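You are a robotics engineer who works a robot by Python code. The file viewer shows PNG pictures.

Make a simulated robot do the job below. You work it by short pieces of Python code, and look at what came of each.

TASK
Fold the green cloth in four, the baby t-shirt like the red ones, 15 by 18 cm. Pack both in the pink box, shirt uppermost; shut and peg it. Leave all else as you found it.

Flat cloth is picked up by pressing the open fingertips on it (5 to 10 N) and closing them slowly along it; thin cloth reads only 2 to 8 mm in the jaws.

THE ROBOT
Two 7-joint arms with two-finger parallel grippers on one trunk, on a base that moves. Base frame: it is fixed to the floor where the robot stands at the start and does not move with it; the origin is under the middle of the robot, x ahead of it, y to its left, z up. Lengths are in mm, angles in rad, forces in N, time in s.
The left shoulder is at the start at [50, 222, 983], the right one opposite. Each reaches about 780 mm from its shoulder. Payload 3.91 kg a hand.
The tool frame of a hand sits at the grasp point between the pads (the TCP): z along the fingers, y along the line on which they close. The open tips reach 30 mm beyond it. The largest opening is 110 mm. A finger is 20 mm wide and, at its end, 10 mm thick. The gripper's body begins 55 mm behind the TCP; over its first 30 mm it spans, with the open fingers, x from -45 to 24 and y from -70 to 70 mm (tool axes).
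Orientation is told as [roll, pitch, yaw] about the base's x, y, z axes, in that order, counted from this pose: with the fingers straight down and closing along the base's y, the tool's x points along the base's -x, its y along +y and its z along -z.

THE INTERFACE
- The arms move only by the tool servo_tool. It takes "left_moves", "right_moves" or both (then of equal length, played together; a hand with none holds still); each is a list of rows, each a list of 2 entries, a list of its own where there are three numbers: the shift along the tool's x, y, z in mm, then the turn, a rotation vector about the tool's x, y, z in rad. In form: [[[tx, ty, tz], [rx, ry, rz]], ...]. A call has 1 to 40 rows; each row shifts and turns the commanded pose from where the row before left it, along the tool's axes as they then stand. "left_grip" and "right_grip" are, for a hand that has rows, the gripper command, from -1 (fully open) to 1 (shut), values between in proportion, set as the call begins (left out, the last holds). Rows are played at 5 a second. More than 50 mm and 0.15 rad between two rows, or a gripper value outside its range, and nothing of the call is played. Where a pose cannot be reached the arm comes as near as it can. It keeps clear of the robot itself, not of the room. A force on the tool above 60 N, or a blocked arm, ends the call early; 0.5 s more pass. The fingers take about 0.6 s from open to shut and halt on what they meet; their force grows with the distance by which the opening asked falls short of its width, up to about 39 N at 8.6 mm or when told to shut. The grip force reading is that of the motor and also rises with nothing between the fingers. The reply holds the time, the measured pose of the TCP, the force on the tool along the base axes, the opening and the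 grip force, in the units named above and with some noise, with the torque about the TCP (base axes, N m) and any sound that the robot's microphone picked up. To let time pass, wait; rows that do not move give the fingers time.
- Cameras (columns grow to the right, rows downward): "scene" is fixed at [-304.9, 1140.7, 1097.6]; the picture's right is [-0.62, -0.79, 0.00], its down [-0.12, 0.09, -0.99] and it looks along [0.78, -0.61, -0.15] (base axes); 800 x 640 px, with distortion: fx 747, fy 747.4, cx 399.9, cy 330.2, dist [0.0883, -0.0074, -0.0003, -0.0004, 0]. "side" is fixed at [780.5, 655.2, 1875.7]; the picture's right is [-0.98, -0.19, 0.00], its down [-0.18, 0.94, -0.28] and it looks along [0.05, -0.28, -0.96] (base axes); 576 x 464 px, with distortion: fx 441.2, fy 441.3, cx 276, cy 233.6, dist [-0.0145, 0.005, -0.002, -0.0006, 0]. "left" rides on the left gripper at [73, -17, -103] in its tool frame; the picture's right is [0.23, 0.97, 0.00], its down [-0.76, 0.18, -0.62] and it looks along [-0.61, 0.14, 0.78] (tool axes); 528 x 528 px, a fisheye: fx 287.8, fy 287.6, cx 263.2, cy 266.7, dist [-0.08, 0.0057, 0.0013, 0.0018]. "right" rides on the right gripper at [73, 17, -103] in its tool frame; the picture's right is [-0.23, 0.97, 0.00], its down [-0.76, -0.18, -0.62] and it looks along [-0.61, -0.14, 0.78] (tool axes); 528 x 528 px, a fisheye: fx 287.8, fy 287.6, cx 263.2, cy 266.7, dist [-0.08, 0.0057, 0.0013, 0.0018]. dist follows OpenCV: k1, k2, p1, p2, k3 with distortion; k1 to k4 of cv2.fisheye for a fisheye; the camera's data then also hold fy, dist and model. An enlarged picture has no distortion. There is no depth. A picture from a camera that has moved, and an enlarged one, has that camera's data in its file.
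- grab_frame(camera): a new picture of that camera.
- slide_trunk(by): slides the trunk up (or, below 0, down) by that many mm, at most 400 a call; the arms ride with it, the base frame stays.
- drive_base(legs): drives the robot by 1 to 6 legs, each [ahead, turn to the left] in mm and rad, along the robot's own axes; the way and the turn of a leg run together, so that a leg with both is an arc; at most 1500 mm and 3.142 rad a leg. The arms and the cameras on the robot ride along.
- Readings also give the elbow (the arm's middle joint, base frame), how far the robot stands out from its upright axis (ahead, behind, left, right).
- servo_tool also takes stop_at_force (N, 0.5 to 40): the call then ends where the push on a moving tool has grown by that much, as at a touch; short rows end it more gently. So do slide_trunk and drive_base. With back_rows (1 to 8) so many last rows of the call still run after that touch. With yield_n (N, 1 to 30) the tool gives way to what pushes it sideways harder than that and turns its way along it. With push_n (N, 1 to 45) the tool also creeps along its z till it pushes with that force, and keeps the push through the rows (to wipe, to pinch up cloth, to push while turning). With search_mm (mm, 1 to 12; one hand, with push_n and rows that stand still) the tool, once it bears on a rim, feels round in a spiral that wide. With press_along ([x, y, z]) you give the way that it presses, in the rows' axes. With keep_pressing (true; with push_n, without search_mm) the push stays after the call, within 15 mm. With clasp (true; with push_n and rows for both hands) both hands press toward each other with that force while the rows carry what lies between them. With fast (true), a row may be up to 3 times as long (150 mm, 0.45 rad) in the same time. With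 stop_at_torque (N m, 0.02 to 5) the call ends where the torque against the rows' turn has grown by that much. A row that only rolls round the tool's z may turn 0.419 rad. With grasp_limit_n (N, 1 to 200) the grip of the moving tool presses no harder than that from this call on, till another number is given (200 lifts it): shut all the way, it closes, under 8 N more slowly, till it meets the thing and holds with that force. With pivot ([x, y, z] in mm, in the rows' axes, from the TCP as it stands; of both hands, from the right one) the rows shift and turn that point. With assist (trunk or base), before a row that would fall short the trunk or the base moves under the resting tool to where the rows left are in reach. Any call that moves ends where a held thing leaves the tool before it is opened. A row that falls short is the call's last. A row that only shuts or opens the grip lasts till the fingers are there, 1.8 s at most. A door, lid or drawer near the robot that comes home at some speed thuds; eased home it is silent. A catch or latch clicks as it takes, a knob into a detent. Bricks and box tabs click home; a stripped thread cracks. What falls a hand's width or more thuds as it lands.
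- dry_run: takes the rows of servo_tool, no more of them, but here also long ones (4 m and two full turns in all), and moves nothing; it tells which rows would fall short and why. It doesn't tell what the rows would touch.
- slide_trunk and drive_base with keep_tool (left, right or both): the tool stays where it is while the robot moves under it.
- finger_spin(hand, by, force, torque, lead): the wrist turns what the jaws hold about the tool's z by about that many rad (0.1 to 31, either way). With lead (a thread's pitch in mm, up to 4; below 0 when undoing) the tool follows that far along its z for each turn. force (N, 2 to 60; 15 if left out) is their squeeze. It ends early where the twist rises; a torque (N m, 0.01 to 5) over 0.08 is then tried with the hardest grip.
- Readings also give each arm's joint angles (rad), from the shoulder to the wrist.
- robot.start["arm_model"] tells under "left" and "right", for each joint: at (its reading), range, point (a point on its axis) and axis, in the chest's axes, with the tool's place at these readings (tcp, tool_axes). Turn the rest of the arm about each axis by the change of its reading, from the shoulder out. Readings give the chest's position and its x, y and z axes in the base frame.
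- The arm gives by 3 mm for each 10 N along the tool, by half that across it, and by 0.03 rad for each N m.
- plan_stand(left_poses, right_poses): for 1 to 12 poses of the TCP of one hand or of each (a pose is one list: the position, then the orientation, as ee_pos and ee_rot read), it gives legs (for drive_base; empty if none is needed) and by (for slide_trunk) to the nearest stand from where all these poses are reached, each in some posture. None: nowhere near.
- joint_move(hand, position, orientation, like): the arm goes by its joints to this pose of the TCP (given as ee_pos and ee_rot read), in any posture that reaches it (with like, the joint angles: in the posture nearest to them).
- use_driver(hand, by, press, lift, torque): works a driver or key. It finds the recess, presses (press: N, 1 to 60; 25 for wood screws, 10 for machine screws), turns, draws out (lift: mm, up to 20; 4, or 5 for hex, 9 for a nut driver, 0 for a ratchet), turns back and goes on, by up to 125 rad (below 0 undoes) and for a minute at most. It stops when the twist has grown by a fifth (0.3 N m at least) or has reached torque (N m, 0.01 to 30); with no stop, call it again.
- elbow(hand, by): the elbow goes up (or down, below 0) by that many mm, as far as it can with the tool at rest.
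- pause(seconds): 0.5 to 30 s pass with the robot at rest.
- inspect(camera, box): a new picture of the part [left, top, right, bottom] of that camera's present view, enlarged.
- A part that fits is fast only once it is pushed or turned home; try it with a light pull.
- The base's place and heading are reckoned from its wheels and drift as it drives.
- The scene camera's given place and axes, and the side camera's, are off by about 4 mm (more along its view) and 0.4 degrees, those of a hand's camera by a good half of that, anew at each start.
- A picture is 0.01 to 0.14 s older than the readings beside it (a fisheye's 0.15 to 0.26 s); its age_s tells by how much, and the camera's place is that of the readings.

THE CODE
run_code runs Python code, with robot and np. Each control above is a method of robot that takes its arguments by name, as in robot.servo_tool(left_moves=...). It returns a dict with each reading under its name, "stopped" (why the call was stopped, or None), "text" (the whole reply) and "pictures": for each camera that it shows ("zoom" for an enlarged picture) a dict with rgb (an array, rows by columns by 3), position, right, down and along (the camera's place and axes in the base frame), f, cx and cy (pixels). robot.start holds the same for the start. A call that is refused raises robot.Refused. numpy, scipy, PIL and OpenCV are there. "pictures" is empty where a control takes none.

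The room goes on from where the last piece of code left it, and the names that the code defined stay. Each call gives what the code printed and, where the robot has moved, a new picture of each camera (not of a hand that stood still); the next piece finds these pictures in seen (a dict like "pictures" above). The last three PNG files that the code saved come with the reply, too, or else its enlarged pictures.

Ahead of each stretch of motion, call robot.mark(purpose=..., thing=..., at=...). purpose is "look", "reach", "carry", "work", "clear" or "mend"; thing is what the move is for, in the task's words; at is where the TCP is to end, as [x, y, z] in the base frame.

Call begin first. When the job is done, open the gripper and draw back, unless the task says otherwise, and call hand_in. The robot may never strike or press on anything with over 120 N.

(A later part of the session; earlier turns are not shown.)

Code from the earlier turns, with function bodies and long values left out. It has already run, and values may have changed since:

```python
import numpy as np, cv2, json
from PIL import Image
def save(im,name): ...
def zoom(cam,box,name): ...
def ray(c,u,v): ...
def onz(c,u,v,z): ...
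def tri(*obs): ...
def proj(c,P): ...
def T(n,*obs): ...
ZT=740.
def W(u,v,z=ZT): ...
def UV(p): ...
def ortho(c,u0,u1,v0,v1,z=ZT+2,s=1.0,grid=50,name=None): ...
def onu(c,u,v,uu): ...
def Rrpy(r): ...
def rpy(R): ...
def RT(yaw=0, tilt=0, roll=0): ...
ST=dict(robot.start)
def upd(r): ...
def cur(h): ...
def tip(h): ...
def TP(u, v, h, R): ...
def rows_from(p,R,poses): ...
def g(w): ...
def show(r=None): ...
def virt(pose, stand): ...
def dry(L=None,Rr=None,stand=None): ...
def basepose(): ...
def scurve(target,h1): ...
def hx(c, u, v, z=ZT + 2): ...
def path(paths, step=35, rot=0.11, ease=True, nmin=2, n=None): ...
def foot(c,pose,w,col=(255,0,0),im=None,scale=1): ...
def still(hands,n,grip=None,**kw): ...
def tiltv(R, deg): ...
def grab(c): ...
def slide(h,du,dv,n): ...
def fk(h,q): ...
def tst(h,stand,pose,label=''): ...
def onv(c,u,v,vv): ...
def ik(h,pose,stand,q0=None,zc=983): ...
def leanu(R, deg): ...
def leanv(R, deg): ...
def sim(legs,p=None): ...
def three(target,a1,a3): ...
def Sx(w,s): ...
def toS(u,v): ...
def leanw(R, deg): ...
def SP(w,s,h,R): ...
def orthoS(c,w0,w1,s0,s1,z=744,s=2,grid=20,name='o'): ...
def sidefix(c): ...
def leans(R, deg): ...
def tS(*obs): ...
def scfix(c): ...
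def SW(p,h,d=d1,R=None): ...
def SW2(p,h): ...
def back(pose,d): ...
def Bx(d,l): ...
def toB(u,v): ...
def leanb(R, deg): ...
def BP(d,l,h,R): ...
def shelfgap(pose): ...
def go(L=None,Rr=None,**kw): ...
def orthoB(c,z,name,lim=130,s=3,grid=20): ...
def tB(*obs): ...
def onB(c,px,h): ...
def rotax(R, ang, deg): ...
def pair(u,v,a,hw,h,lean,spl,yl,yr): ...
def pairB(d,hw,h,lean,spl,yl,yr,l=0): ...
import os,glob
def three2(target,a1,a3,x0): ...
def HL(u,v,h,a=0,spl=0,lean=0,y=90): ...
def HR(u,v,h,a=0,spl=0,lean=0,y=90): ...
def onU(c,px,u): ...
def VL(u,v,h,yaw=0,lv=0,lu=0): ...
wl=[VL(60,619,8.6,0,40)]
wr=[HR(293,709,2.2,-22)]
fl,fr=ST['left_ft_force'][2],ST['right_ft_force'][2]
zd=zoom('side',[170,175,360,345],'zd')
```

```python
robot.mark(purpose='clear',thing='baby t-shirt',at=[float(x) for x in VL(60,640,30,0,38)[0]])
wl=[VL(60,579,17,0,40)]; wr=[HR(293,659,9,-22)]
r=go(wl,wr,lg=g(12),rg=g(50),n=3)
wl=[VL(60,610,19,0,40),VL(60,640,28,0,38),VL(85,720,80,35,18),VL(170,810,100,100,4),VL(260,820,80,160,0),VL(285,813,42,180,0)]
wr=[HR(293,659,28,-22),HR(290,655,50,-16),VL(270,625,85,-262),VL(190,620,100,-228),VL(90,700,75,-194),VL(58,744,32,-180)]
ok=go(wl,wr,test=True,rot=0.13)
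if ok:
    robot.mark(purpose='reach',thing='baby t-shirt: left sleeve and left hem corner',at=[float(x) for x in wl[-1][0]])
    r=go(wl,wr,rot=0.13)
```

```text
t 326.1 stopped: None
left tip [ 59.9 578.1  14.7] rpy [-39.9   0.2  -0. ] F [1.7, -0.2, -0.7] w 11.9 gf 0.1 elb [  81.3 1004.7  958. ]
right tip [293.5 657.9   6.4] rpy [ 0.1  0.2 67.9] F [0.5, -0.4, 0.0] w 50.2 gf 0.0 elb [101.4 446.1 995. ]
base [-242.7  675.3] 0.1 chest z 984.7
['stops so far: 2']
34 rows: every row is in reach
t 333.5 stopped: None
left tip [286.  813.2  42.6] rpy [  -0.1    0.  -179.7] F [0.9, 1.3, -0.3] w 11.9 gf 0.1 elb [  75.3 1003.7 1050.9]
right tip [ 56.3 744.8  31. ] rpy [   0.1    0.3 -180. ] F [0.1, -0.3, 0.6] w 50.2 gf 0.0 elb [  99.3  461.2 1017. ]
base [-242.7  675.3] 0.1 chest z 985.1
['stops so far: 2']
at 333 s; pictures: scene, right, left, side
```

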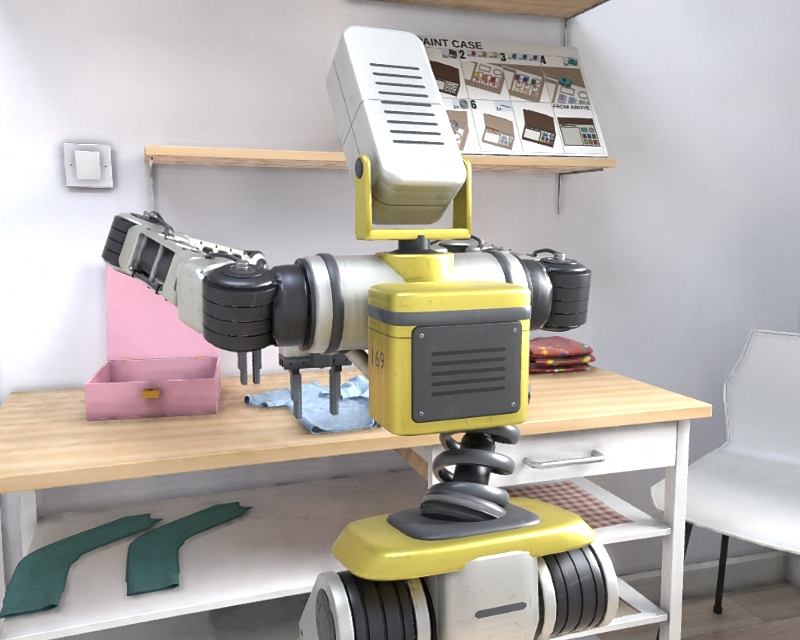

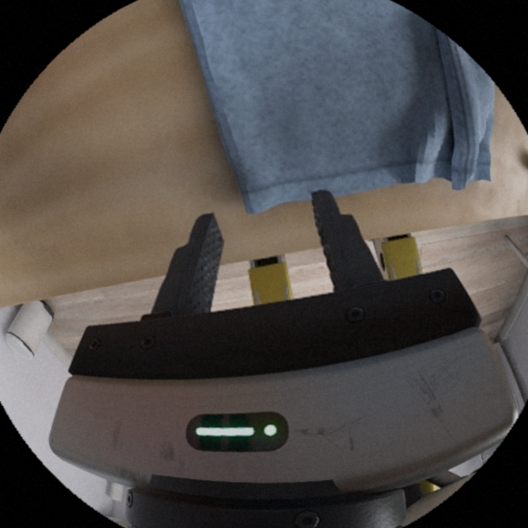

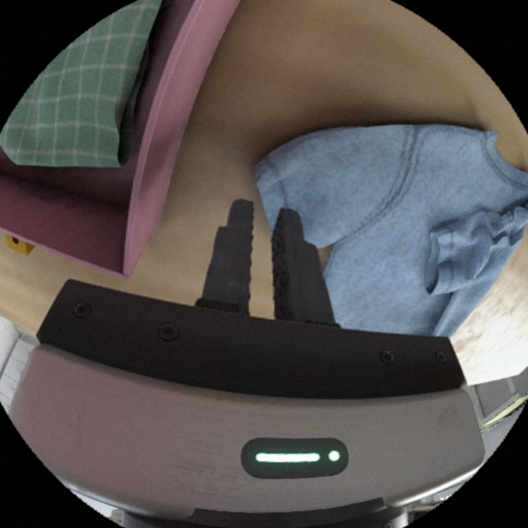

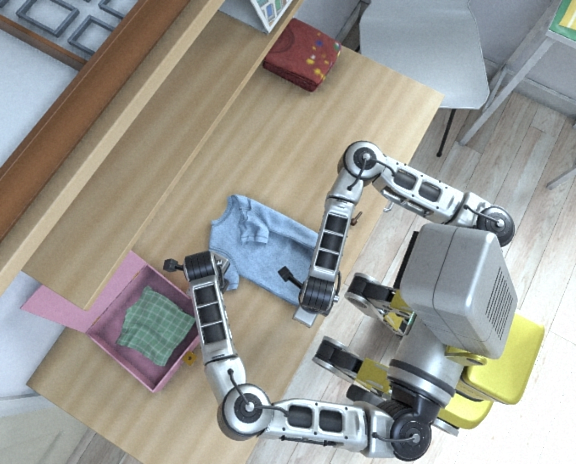

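```python
cr=seen['right']; cl=seen['left']
zd=zoom('side',[180,170,350,330],'zd')
ortho(sidefix(zd),0,420,500,860,z=ZT+6,s=2,grid=20,name='o1'); os.remove('zd.png'); a=np.array(Image.open('o1.png'))
ortho(cr,0,420,500,780,z=ZT+6,s=2,grid=20,name='o1'); b=np.array(Image.open('o1.png')); save(np.hstack([a,b]),'o1.png')
zr=zoom('right',[190,20,510,260],'zr'); zl=zoom('left',[210,100,420,310],'zl')
gR=VL(56,744,3,-180); gL=VL(285,813,3,180)
save(np.hstack([foot(zr,gR,36),foot(zl,gL,40)]),'zr.png'); os.remove('zl.png')
zoom('scene',[230,345,380,450],'zs')
```

```text
at 333 s; pictures: o1.png, zr.png, zs.png
```

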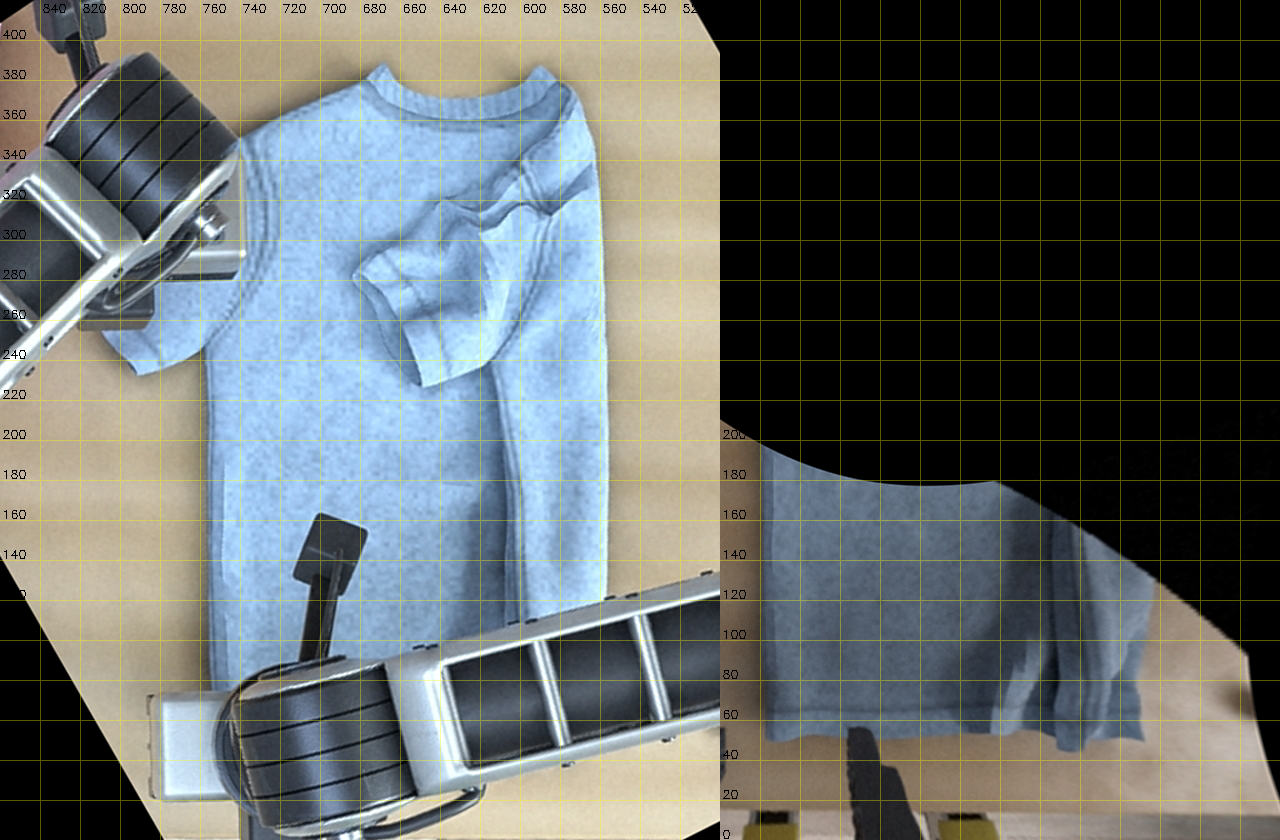

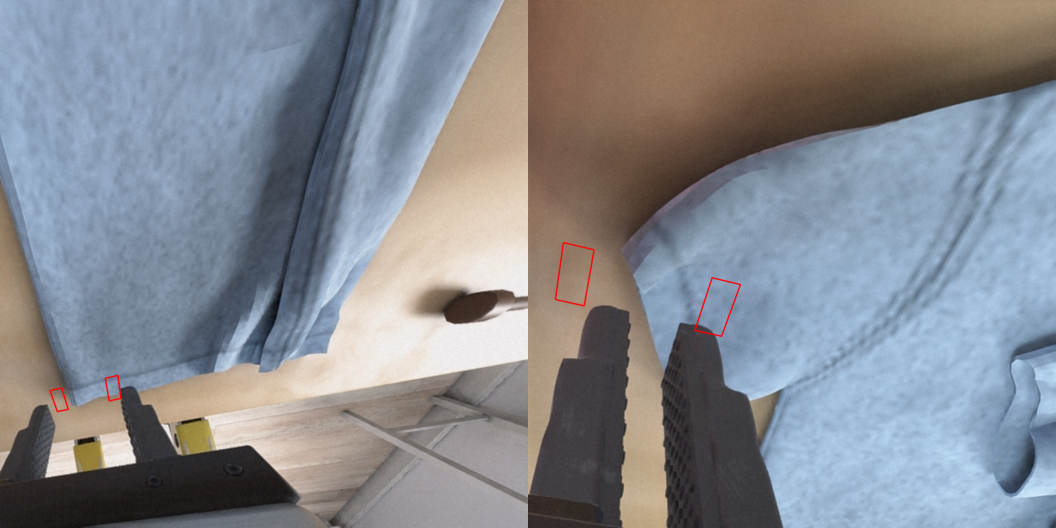

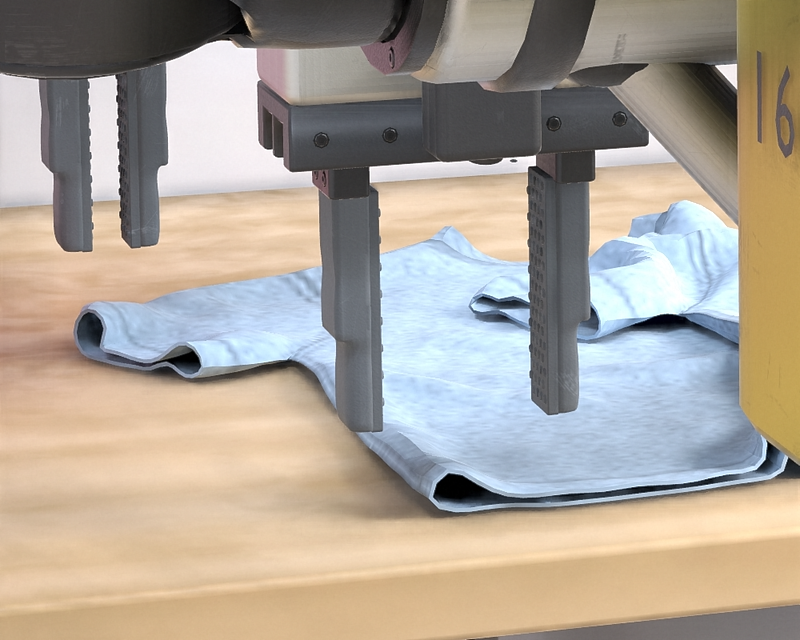

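```python
gR=VL(63,744,4,-180); gL=VL(284,810,4,180)
robot.mark(purpose='work',thing='baby t-shirt: pinch left sleeve and hem corner',at=[float(x) for x in gL[0]])
r=go([gL],[gR],lg=g(40),rg=g(36),step=14)
r=still(['left','right'],2,grip=1,push_n=8)
```

```text
t 334.6 stopped: None
left tip [283.5 810.1   3.7] rpy [ -0.2   0.  179.8] F [1.1, 2.5, 2.3] w 40.0 gf 0.1 elb [  79.8 1000.  1036. ]
right tip [ 64.3 744.2   4.8] rpy [  -0.1   -0.1 -180. ] F [0.0, -0.5, 0.2] w 36.2 gf 0.2 elb [ 100.9  459.7 1002. ]
base [-242.7  675.3] 0.1 chest z 985.1
['stops so far: 2']
t 336.4 stopped: None
left tip [283.9 809.5   2.4] rpy [  0.3   0.4 179.8] F [0.1, 1.9, 7.4] w 2.3 gf 34.7 elb [  79.1 1001.9 1035. ]
right tip [ 63.7 743.6   2.5] rpy [  -0.1    0.2 -180. ] F [0.6, -1.2, 10.4] w 2.6 gf 38.8 elb [ 100.9  459.7 1001. ]
base [-242.7  675.3] 0.1 chest z 985.2
['stops so far: 2']
at 336 s; pictures: scene, right, left, side
```

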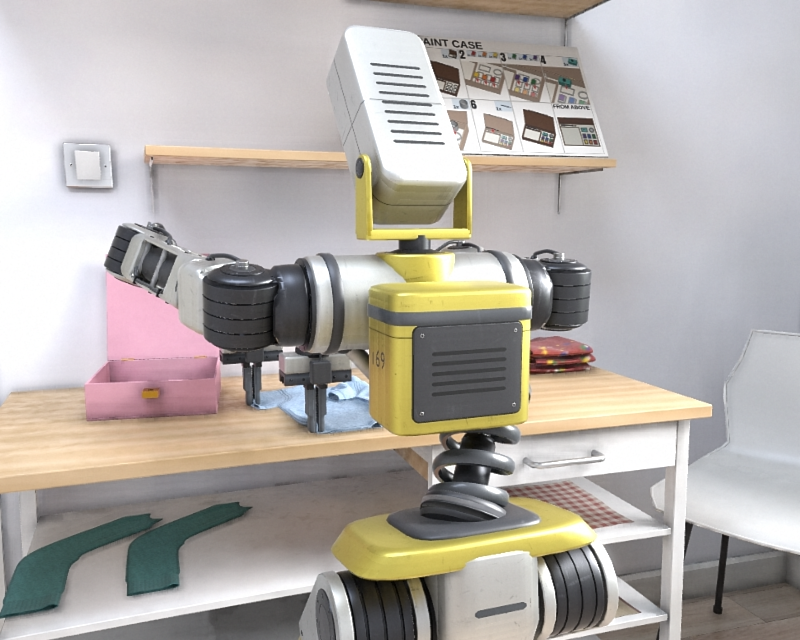

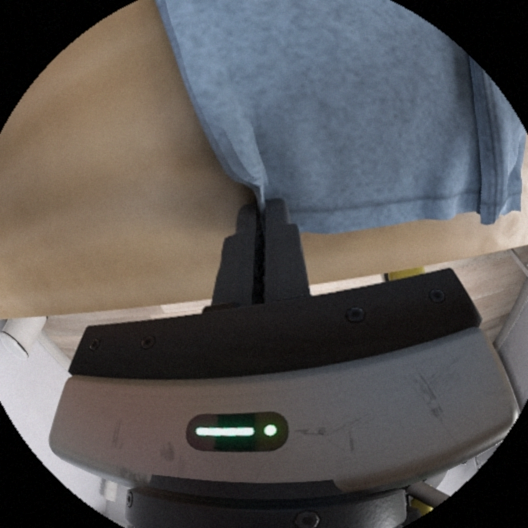

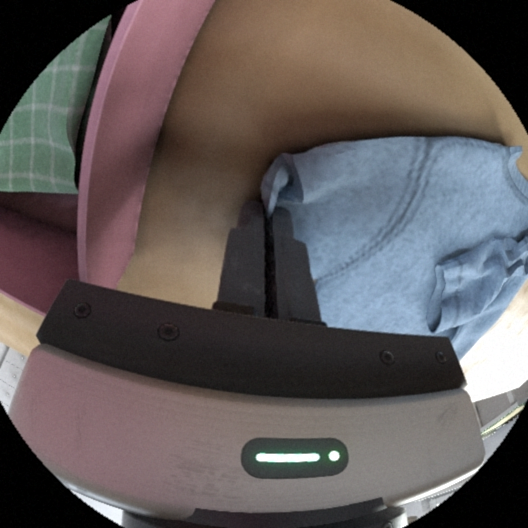

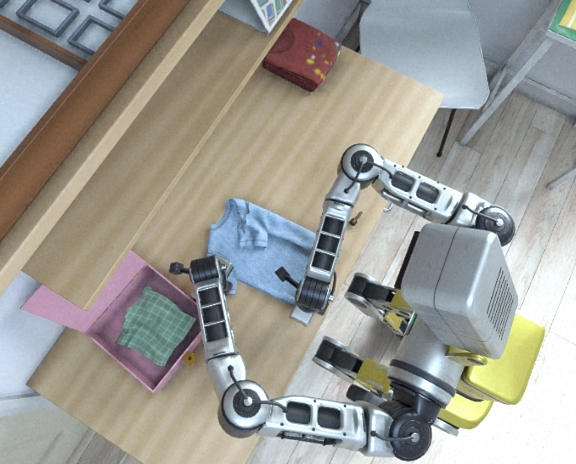

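```python
zd=zoom('side',[180,170,350,330],'zd')
ortho(sidefix(zd),0,420,500,860,z=ZT+6,s=2,grid=20,name='o1'); os.remove('zd.png'); a=np.array(Image.open('o1.png'))
ortho(seen['right'],0,420,500,780,z=ZT+6,s=2,grid=20,name='o1'); b=np.array(Image.open('o1.png')); save(np.hstack([a,b]),'o1.png')
```

```text
at 336 s; pictures: o1.png
```

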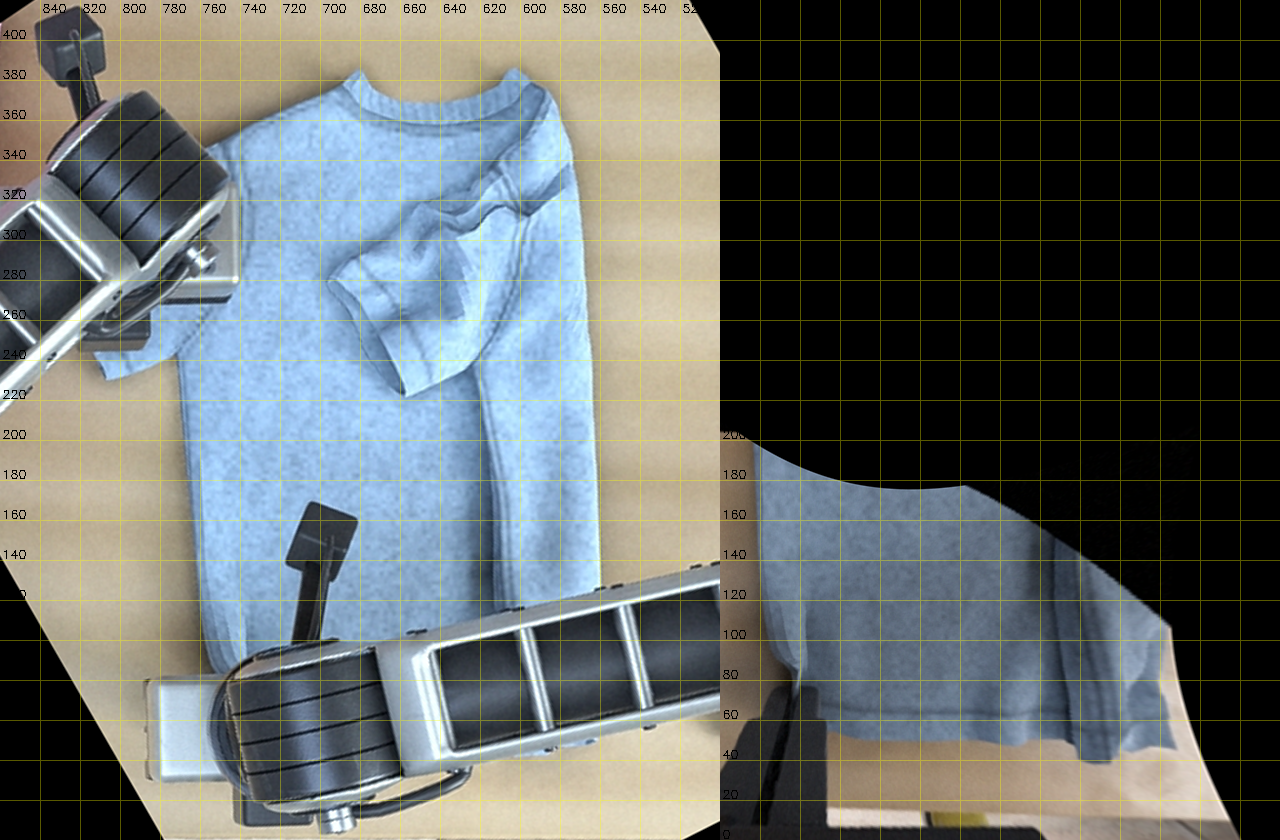

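```python
wl=[VL(284,790,40,180,0,-3),VL(284,750,68,180,-3,-7),VL(284,700,72,180,-8,-11),VL(283,660,52,180,-14,-15),VL(282,635,28,180,-20,-17)]
wr=[VL(63,740,17,-180,-3),VL(63,730,31,-180,-10),VL(63,714,34,-180,-21),VL(63,697,27,-180,-32),VL(63,685,16,-180,-40)]
ok=go(wl,wr,test=True,step=18)
if ok:
    robot.mark(purpose='work',thing='baby t-shirt: fold the left side in',at=[float(x) for x in wl[-1][0]])
    r=go(wl,wr,step=18)
    zd=zoom('side',[180,170,350,330],'zd')
    ortho(sidefix(zd),0,420,500,860,z=ZT+6,s=2,grid=20,name='o1'); os.remove('zd.png')
    zoom('scene',[230,345,380,450],'zs')
```

```text
17 rows: every row is in reach
t 340.3 stopped: None
left tip [282.  635.6  23.5] rpy [-20.6  16.8 179.5] F [1.3, 2.4, 0.6] w 2.3 gf 35.0 elb [  78.6  796.6 1039. ]
right tip [ 63.8 685.4  12.5] rpy [ -40.1   -0.4 -180. ] F [-0.9, -1.3, 0.9] w 2.6 gf 39.5 elb [ 21.9 258.2 932. ]
base [-242.7  675.3] 0.1 chest z 985.1
['stops so far: 2']
at 341 s; pictures: scene, right, left, side, o1.png, zs.png
```

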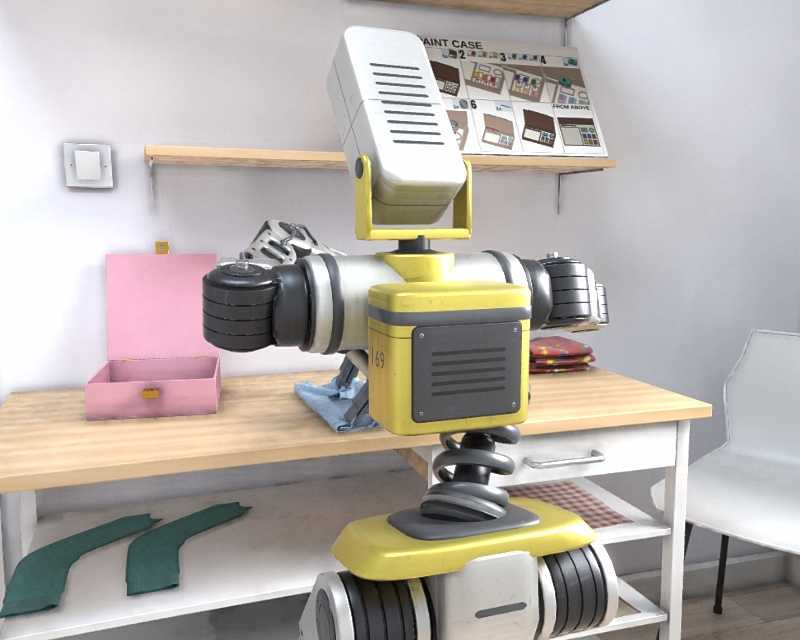

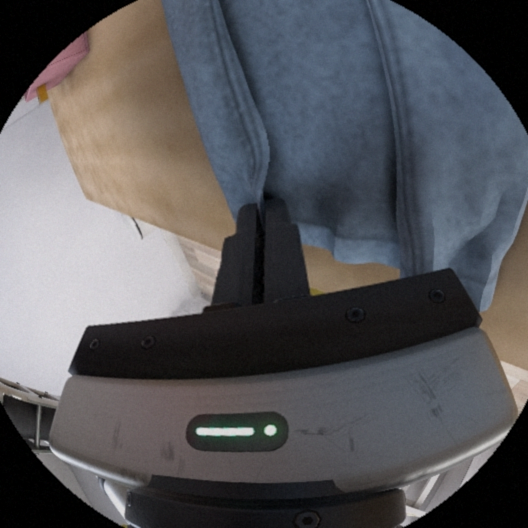

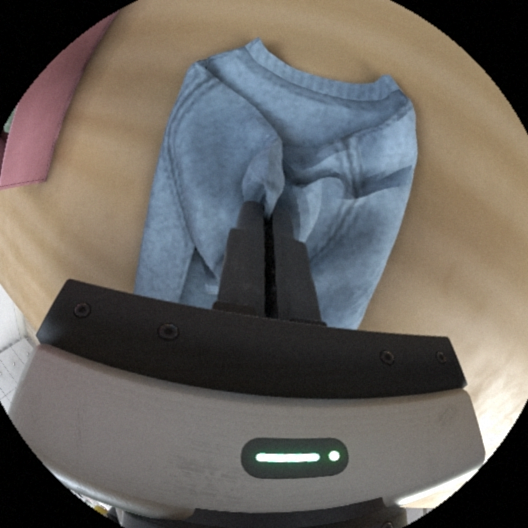

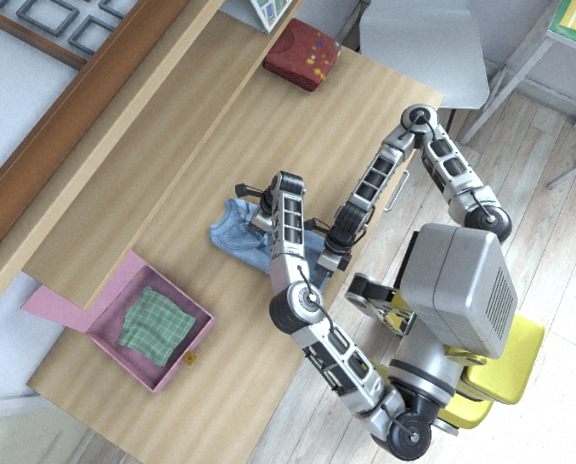

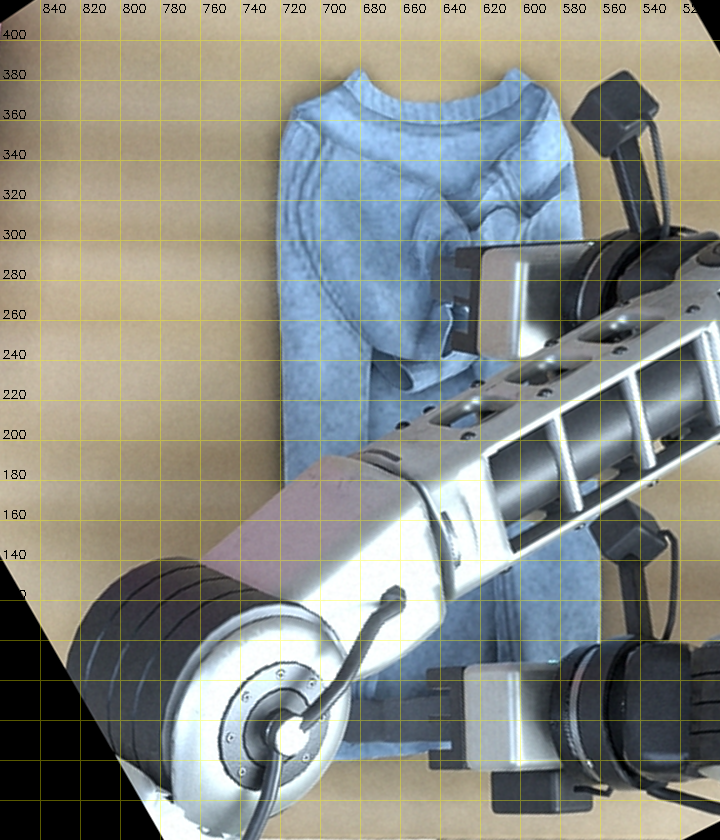

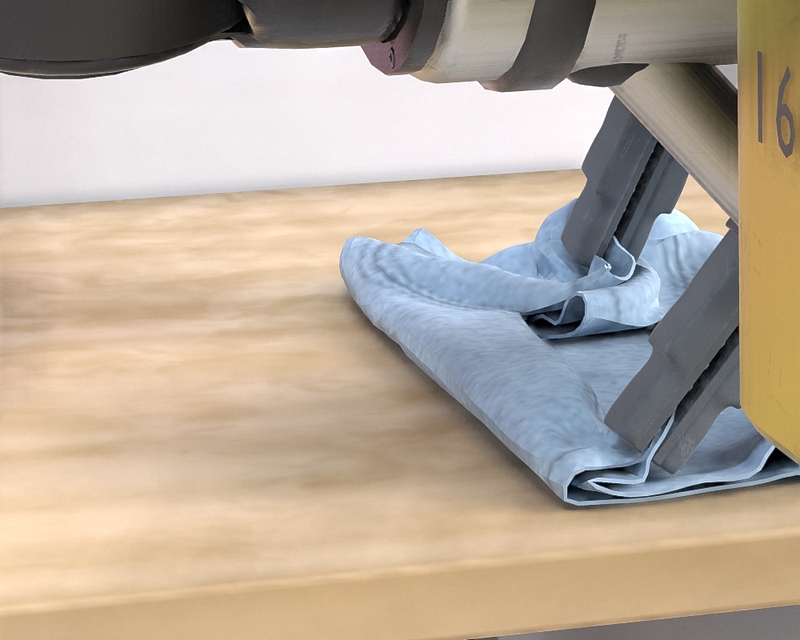

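```python
wl=[VL(282,612,28,180,-20,-17),VL(282,590,34,180,-19,-17),VL(265,600,75,170,-10,-12),VL(190,690,95,135,4,-5),HL(85,705,70,8,11),HL(56,690,42,0,11)]
wr=[VL(63,665,20,-180,-40),VL(63,645,27,-180,-38),VL(62,615,60,-190,-28),VL(58,575,75,-222,-16),HR(56,572,60,14,11),HR(56,578,42,8,11)]
ok=go(wl,wr,test=True,rot=0.12)
if ok:
    robot.mark(purpose='clear',thing='baby t-shirt',at=[float(x) for x in wl[2][0]])
    r=go([VL(282,628,24,180,-20,-17)],[VL(63,683,15,-180,-40)],n=2)
    r=still(['left','right'],2,grip=g(13))
    robot.mark(purpose='reach',thing='baby t-shirt: both hem corners',at=[float(x) for x in wl[-1][0]])
    r=go(wl,wr,rot=0.12)
    zd=zoom('side',[180,170,350,330],'zd')
    ortho(sidefix(zd),0,420,500,860,z=ZT+6,s=2,grid=20,name='o1'); os.remove('zd.png')
    zoom('scene',[260,345,380,450],'zs')
```

```text
20 rows: every row is in reach
t 341.9 stopped: None
left tip [282.  628.   23.1] rpy [ -19.9   16.5 -179.9] F [0.4, 2.9, 0.2] w 2.3 gf 35.1 elb [  76.4  790.6 1035. ]
right tip [ 62.5 682.7  14.8] rpy [ -39.7    0.1 -179.9] F [0.3, -0.5, 1.5] w 2.6 gf 39.1 elb [ 20.4 256.6 934. ]
base [-242.7  675.3] 0.1 chest z 985.1
['stops so far: 2']
t 343.0 stopped: None
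left tip [282.  628.1  23.2] rpy [ -19.7   17.  -179.8] F [0.6, 1.8, 0.0] w 13.3 gf 0.0 elb [  77.1  791.9 1037. ]
right tip [ 62.4 682.6  14.8] rpy [ -39.7    0.1 -179.9] F [0.3, -0.5, 1.6] w 13.6 gf 0.0 elb [ 20.4 256.6 934. ]
base [-242.7  675.3] 0.1 chest z 985.1
['stops so far: 2']
t 347.4 stopped: None
left tip [ 55.1 689.1  42.7] rpy [ 0.1 10.7 90.2] F [3.4, 2.9, 0.6] w 13.3 gf 0.2 elb [  76.8 1018.   993. ]
right tip [ 55.7 578.3  42.4] rpy [  0.1 -11.2  98. ] F [0.4, 0.5, -0.2] w 13.6 gf 0.1 elb [  19.2  250.9 1007. ]
base [-242.7  675.3] 0.1 chest z 984.9
['stops so far: 2']
at 347 s; pictures: scene, right, left, side, o1.png, zs.png
```

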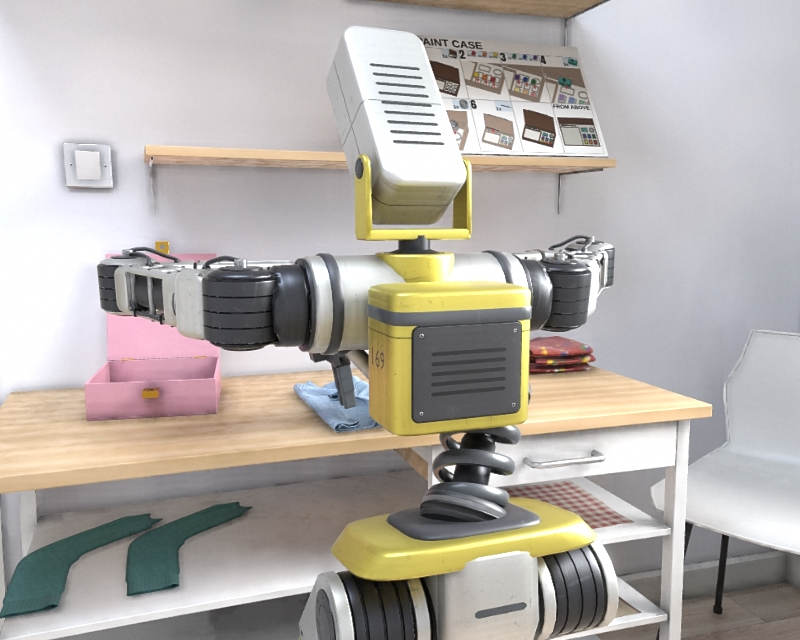

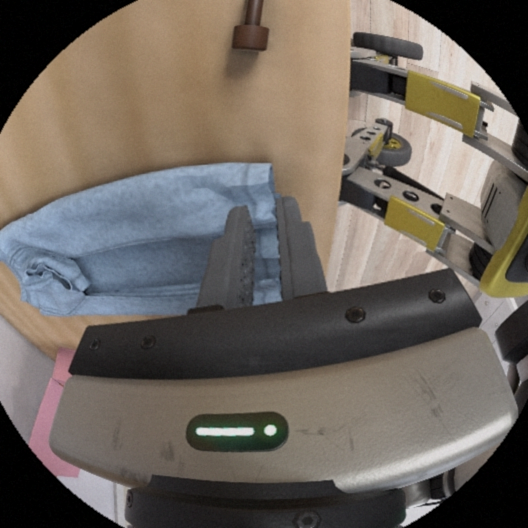

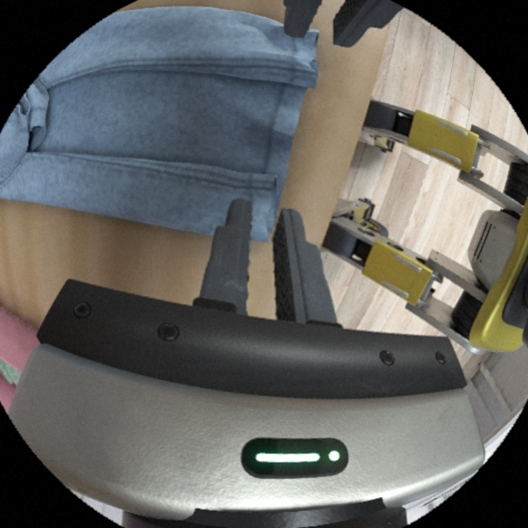

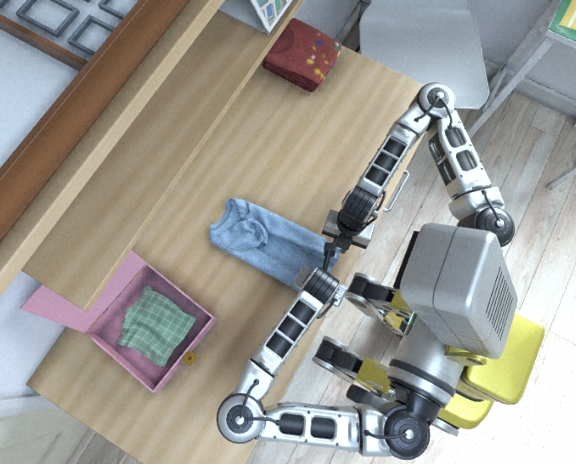

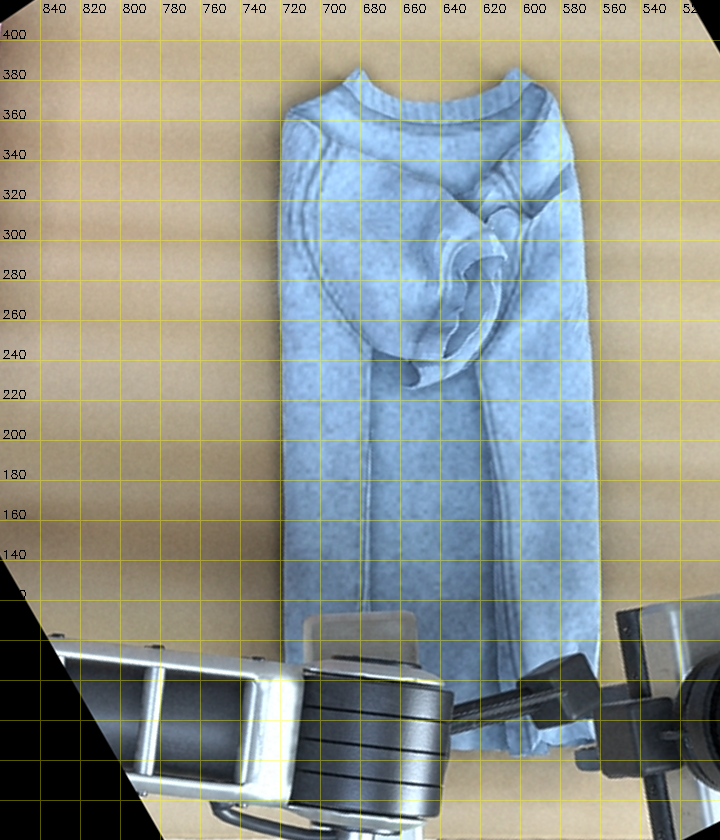

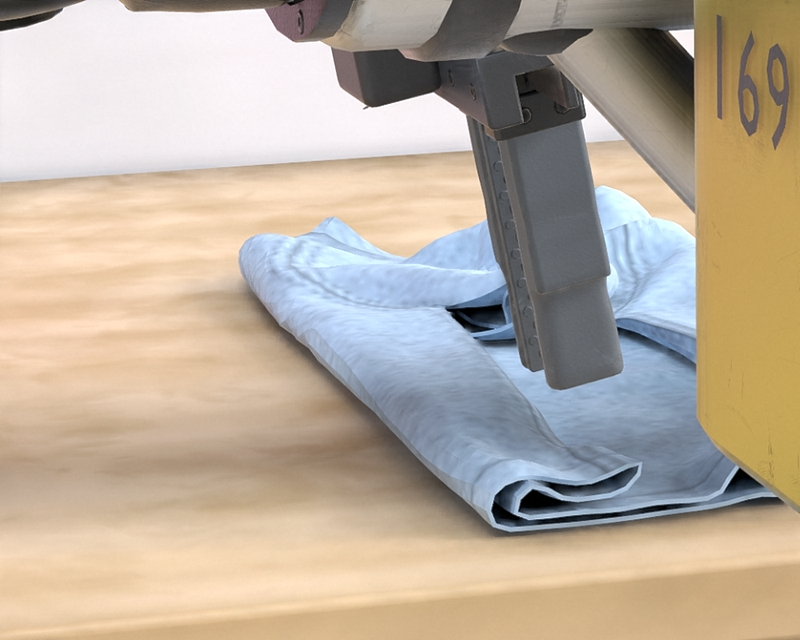

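```python
cr=seen['right']; cl=seen['left']
gL=HL(60,696,5,0,11); gR=HR(57,580,5,6,11)
zr=zoom('right',[180,120,340,280],'zr'); zl=zoom('left',[180,120,340,280],'zl')
save(np.hstack([foot(zr,gR,36),foot(zl,gL,36)]),'zr.png'); os.remove('zl.png')
ortho(cr,0,300,520,760,z=ZT+8,s=2,grid=20,name='o1'); a=np.array(Image.open('o1.png'))
ortho(cl,0,300,520,760,z=ZT+8,s=2,grid=20,name='o1'); b=np.array(Image.open('o1.png')); save(np.hstack([a,b]),'o1.png')
for lean in (10,6,3):
    wl=[gL,HL(75,696,50,0,11),HL(135,697,115,0,12),HL(205,698,140,0,13,2),HL(275,699,105,0,14,lean),HL(320,700,58,0,15,lean),HL(336,700,32,0,15,lean)]
    wr=[gR,HR(72,580,50,6,11),HR(133,581,115,4,11),HR(205,582,140,3,11,2),HR(275,584,105,2,11,lean),HR(320,586,58,0,11,lean),HR(336,587,32,0,11,lean)]
    go(wl,wr,test=True)
```

```text
16 rows: every row is in reach
16 rows: every row is in reach
16 rows: every row is in reach
at 347 s; pictures: scene, side, zr.png, o1.png
```

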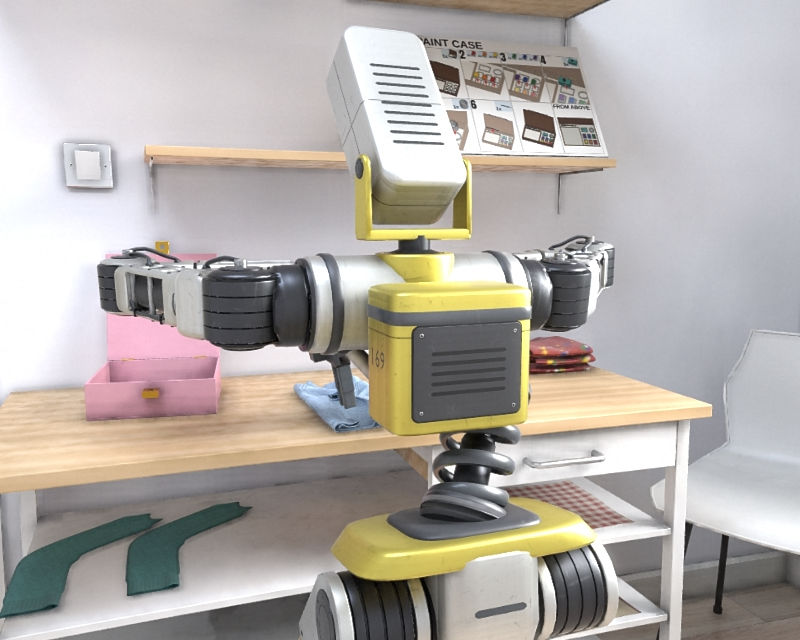

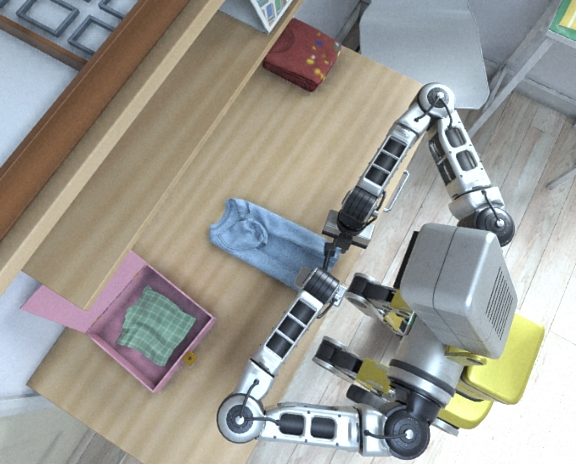

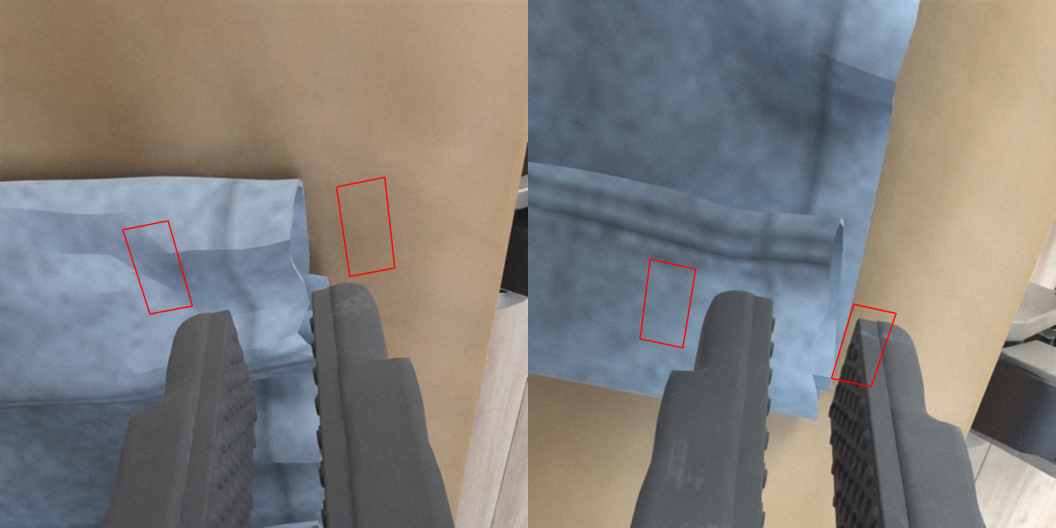

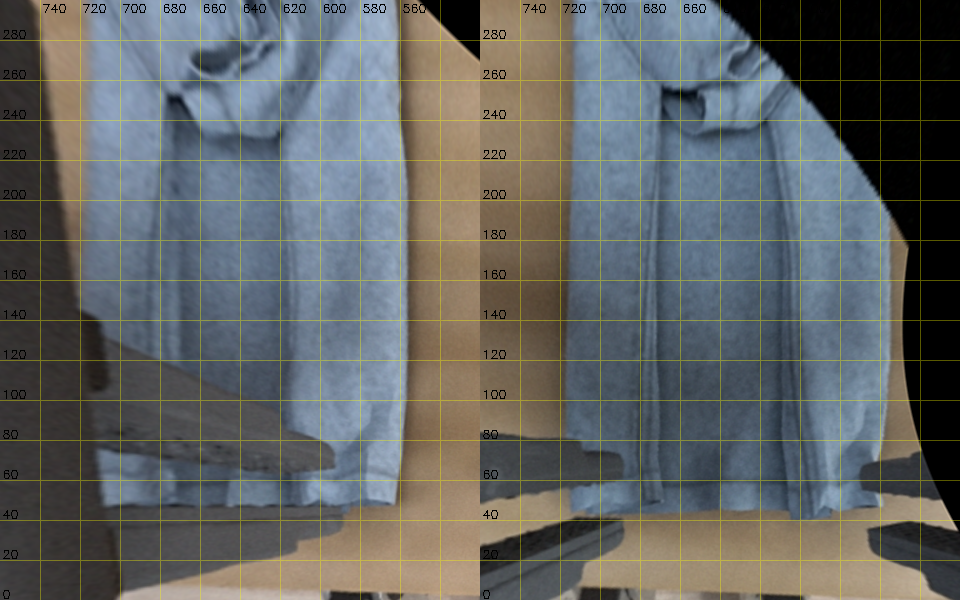

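```python
gL=HL(57,695,6,0,11); gR=HR(57,581,6,6,11)
robot.mark(purpose='work',thing='baby t-shirt: pinch both hem corners',at=[float(x) for x in gL[0]])
r=go([HL(57,694,30,0,11),gL],[HR(57,581,30,6,11),gR],lg=g(36),rg=g(36),step=12)
r=still(['left','right'],2,grip=1,push_n=8)
zd=zoom('side',[180,170,350,330],'zd')
ortho(sidefix(zd),0,420,500,860,z=ZT+6,s=2,grid=20,name='o1'); os.remove('zd.png')
```

```text
t 348.6 stopped: None
left tip [ 57.9 695.2   6.8] rpy [ 0.2 11.2 90.1] F [1.8, 2.0, 1.4] w 36.5 gf 0.0 elb [  72.9 1026.2  971. ]
right tip [ 57.1 581.1   5.6] rpy [ -0.4 -11.   96. ] F [1.1, -0.8, 1.9] w 35.4 gf 0.3 elb [ 23.6 253.5 989. ]
base [-242.7  675.3] 0.1 chest z 984.9
['stops so far: 2']
t 350.5 stopped: None
left tip [ 58.1 694.5   5.5] rpy [-0.1 11.2 90.2] F [3.2, 1.9, 7.5] w 2.9 gf 38.1 elb [  73.3 1025.2  971. ]
right tip [ 57.6 581.6   4.8] rpy [ -0.2 -11.   96. ] F [-1.1, -1.1, 6.6] w 2.6 gf 38.9 elb [ 24.2 254.8 988. ]
base [-242.7  675.3] 0.1 chest z 984.9
['stops so far: 2']
at 351 s; pictures: scene, right, left, side, o1.png
```

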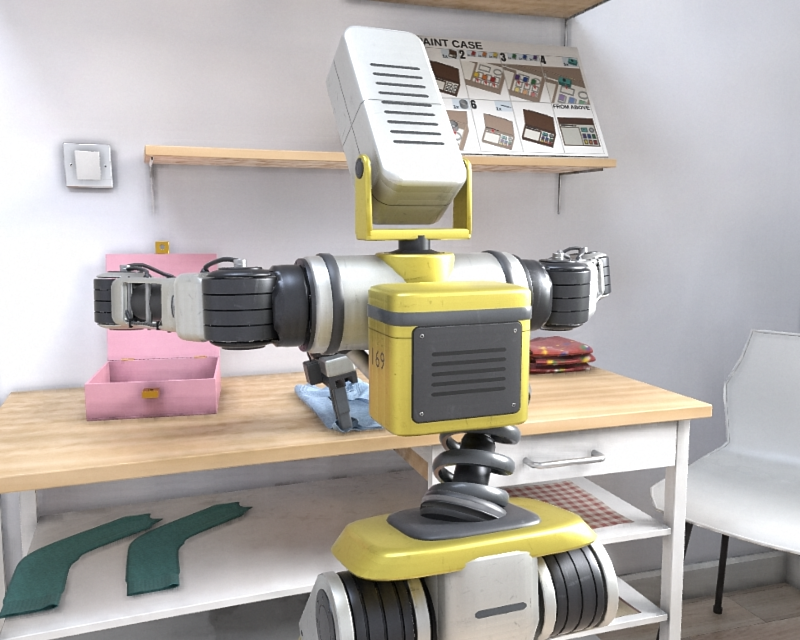

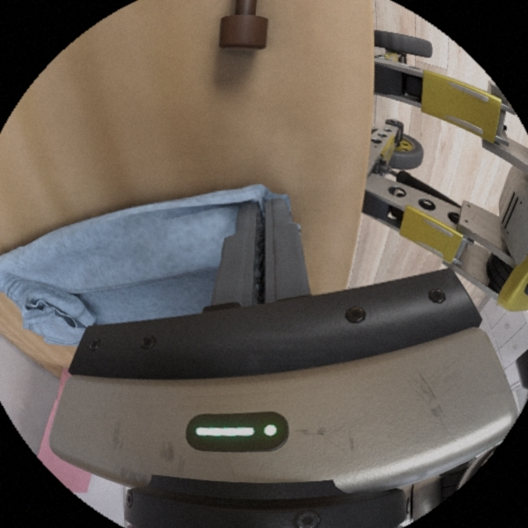

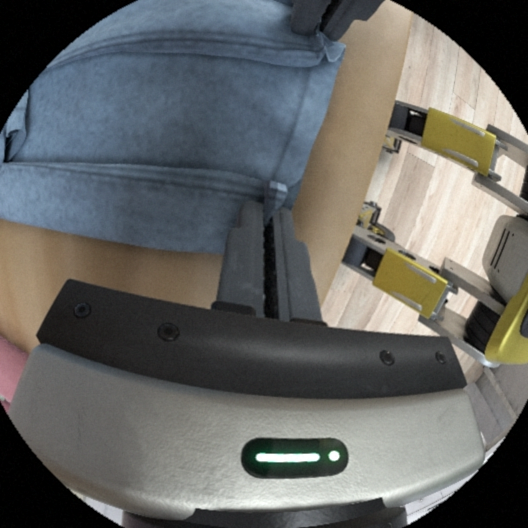

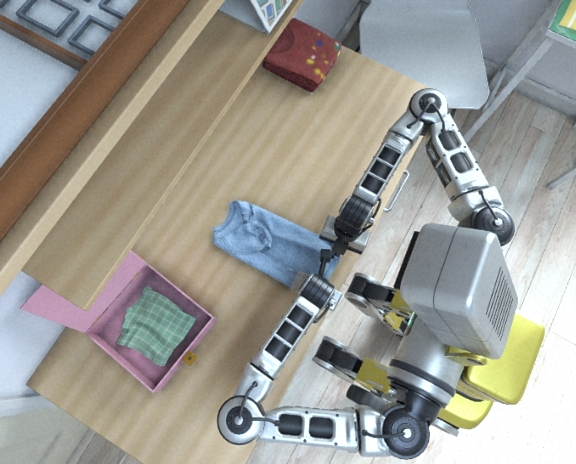

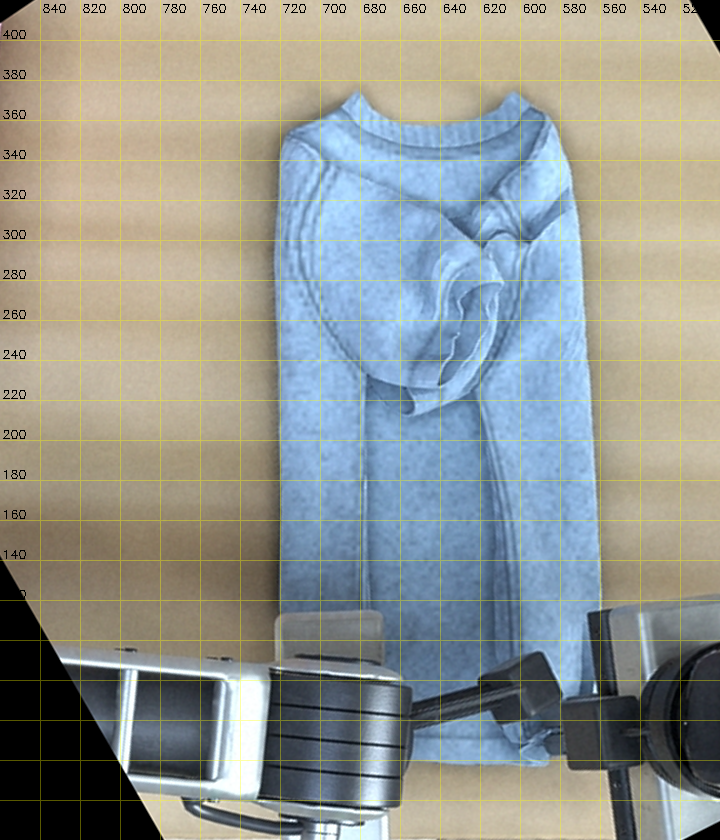

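```python
zr=zoom('right',[215,150,315,250],'zr'); zl=zoom('left',[220,140,330,250],'zl'); zl2=zoom('left',[270,0,380,110],'zl2'); zs=zoom('scene',[310,395,380,445],'zs')
save(np.hstack([zr['rgb'],zl['rgb'],zl2['rgb']]),'zr.png'); os.remove('zl.png'); os.remove('zl2.png')
```

```text
at 351 s; pictures: zs.png, zr.png
```

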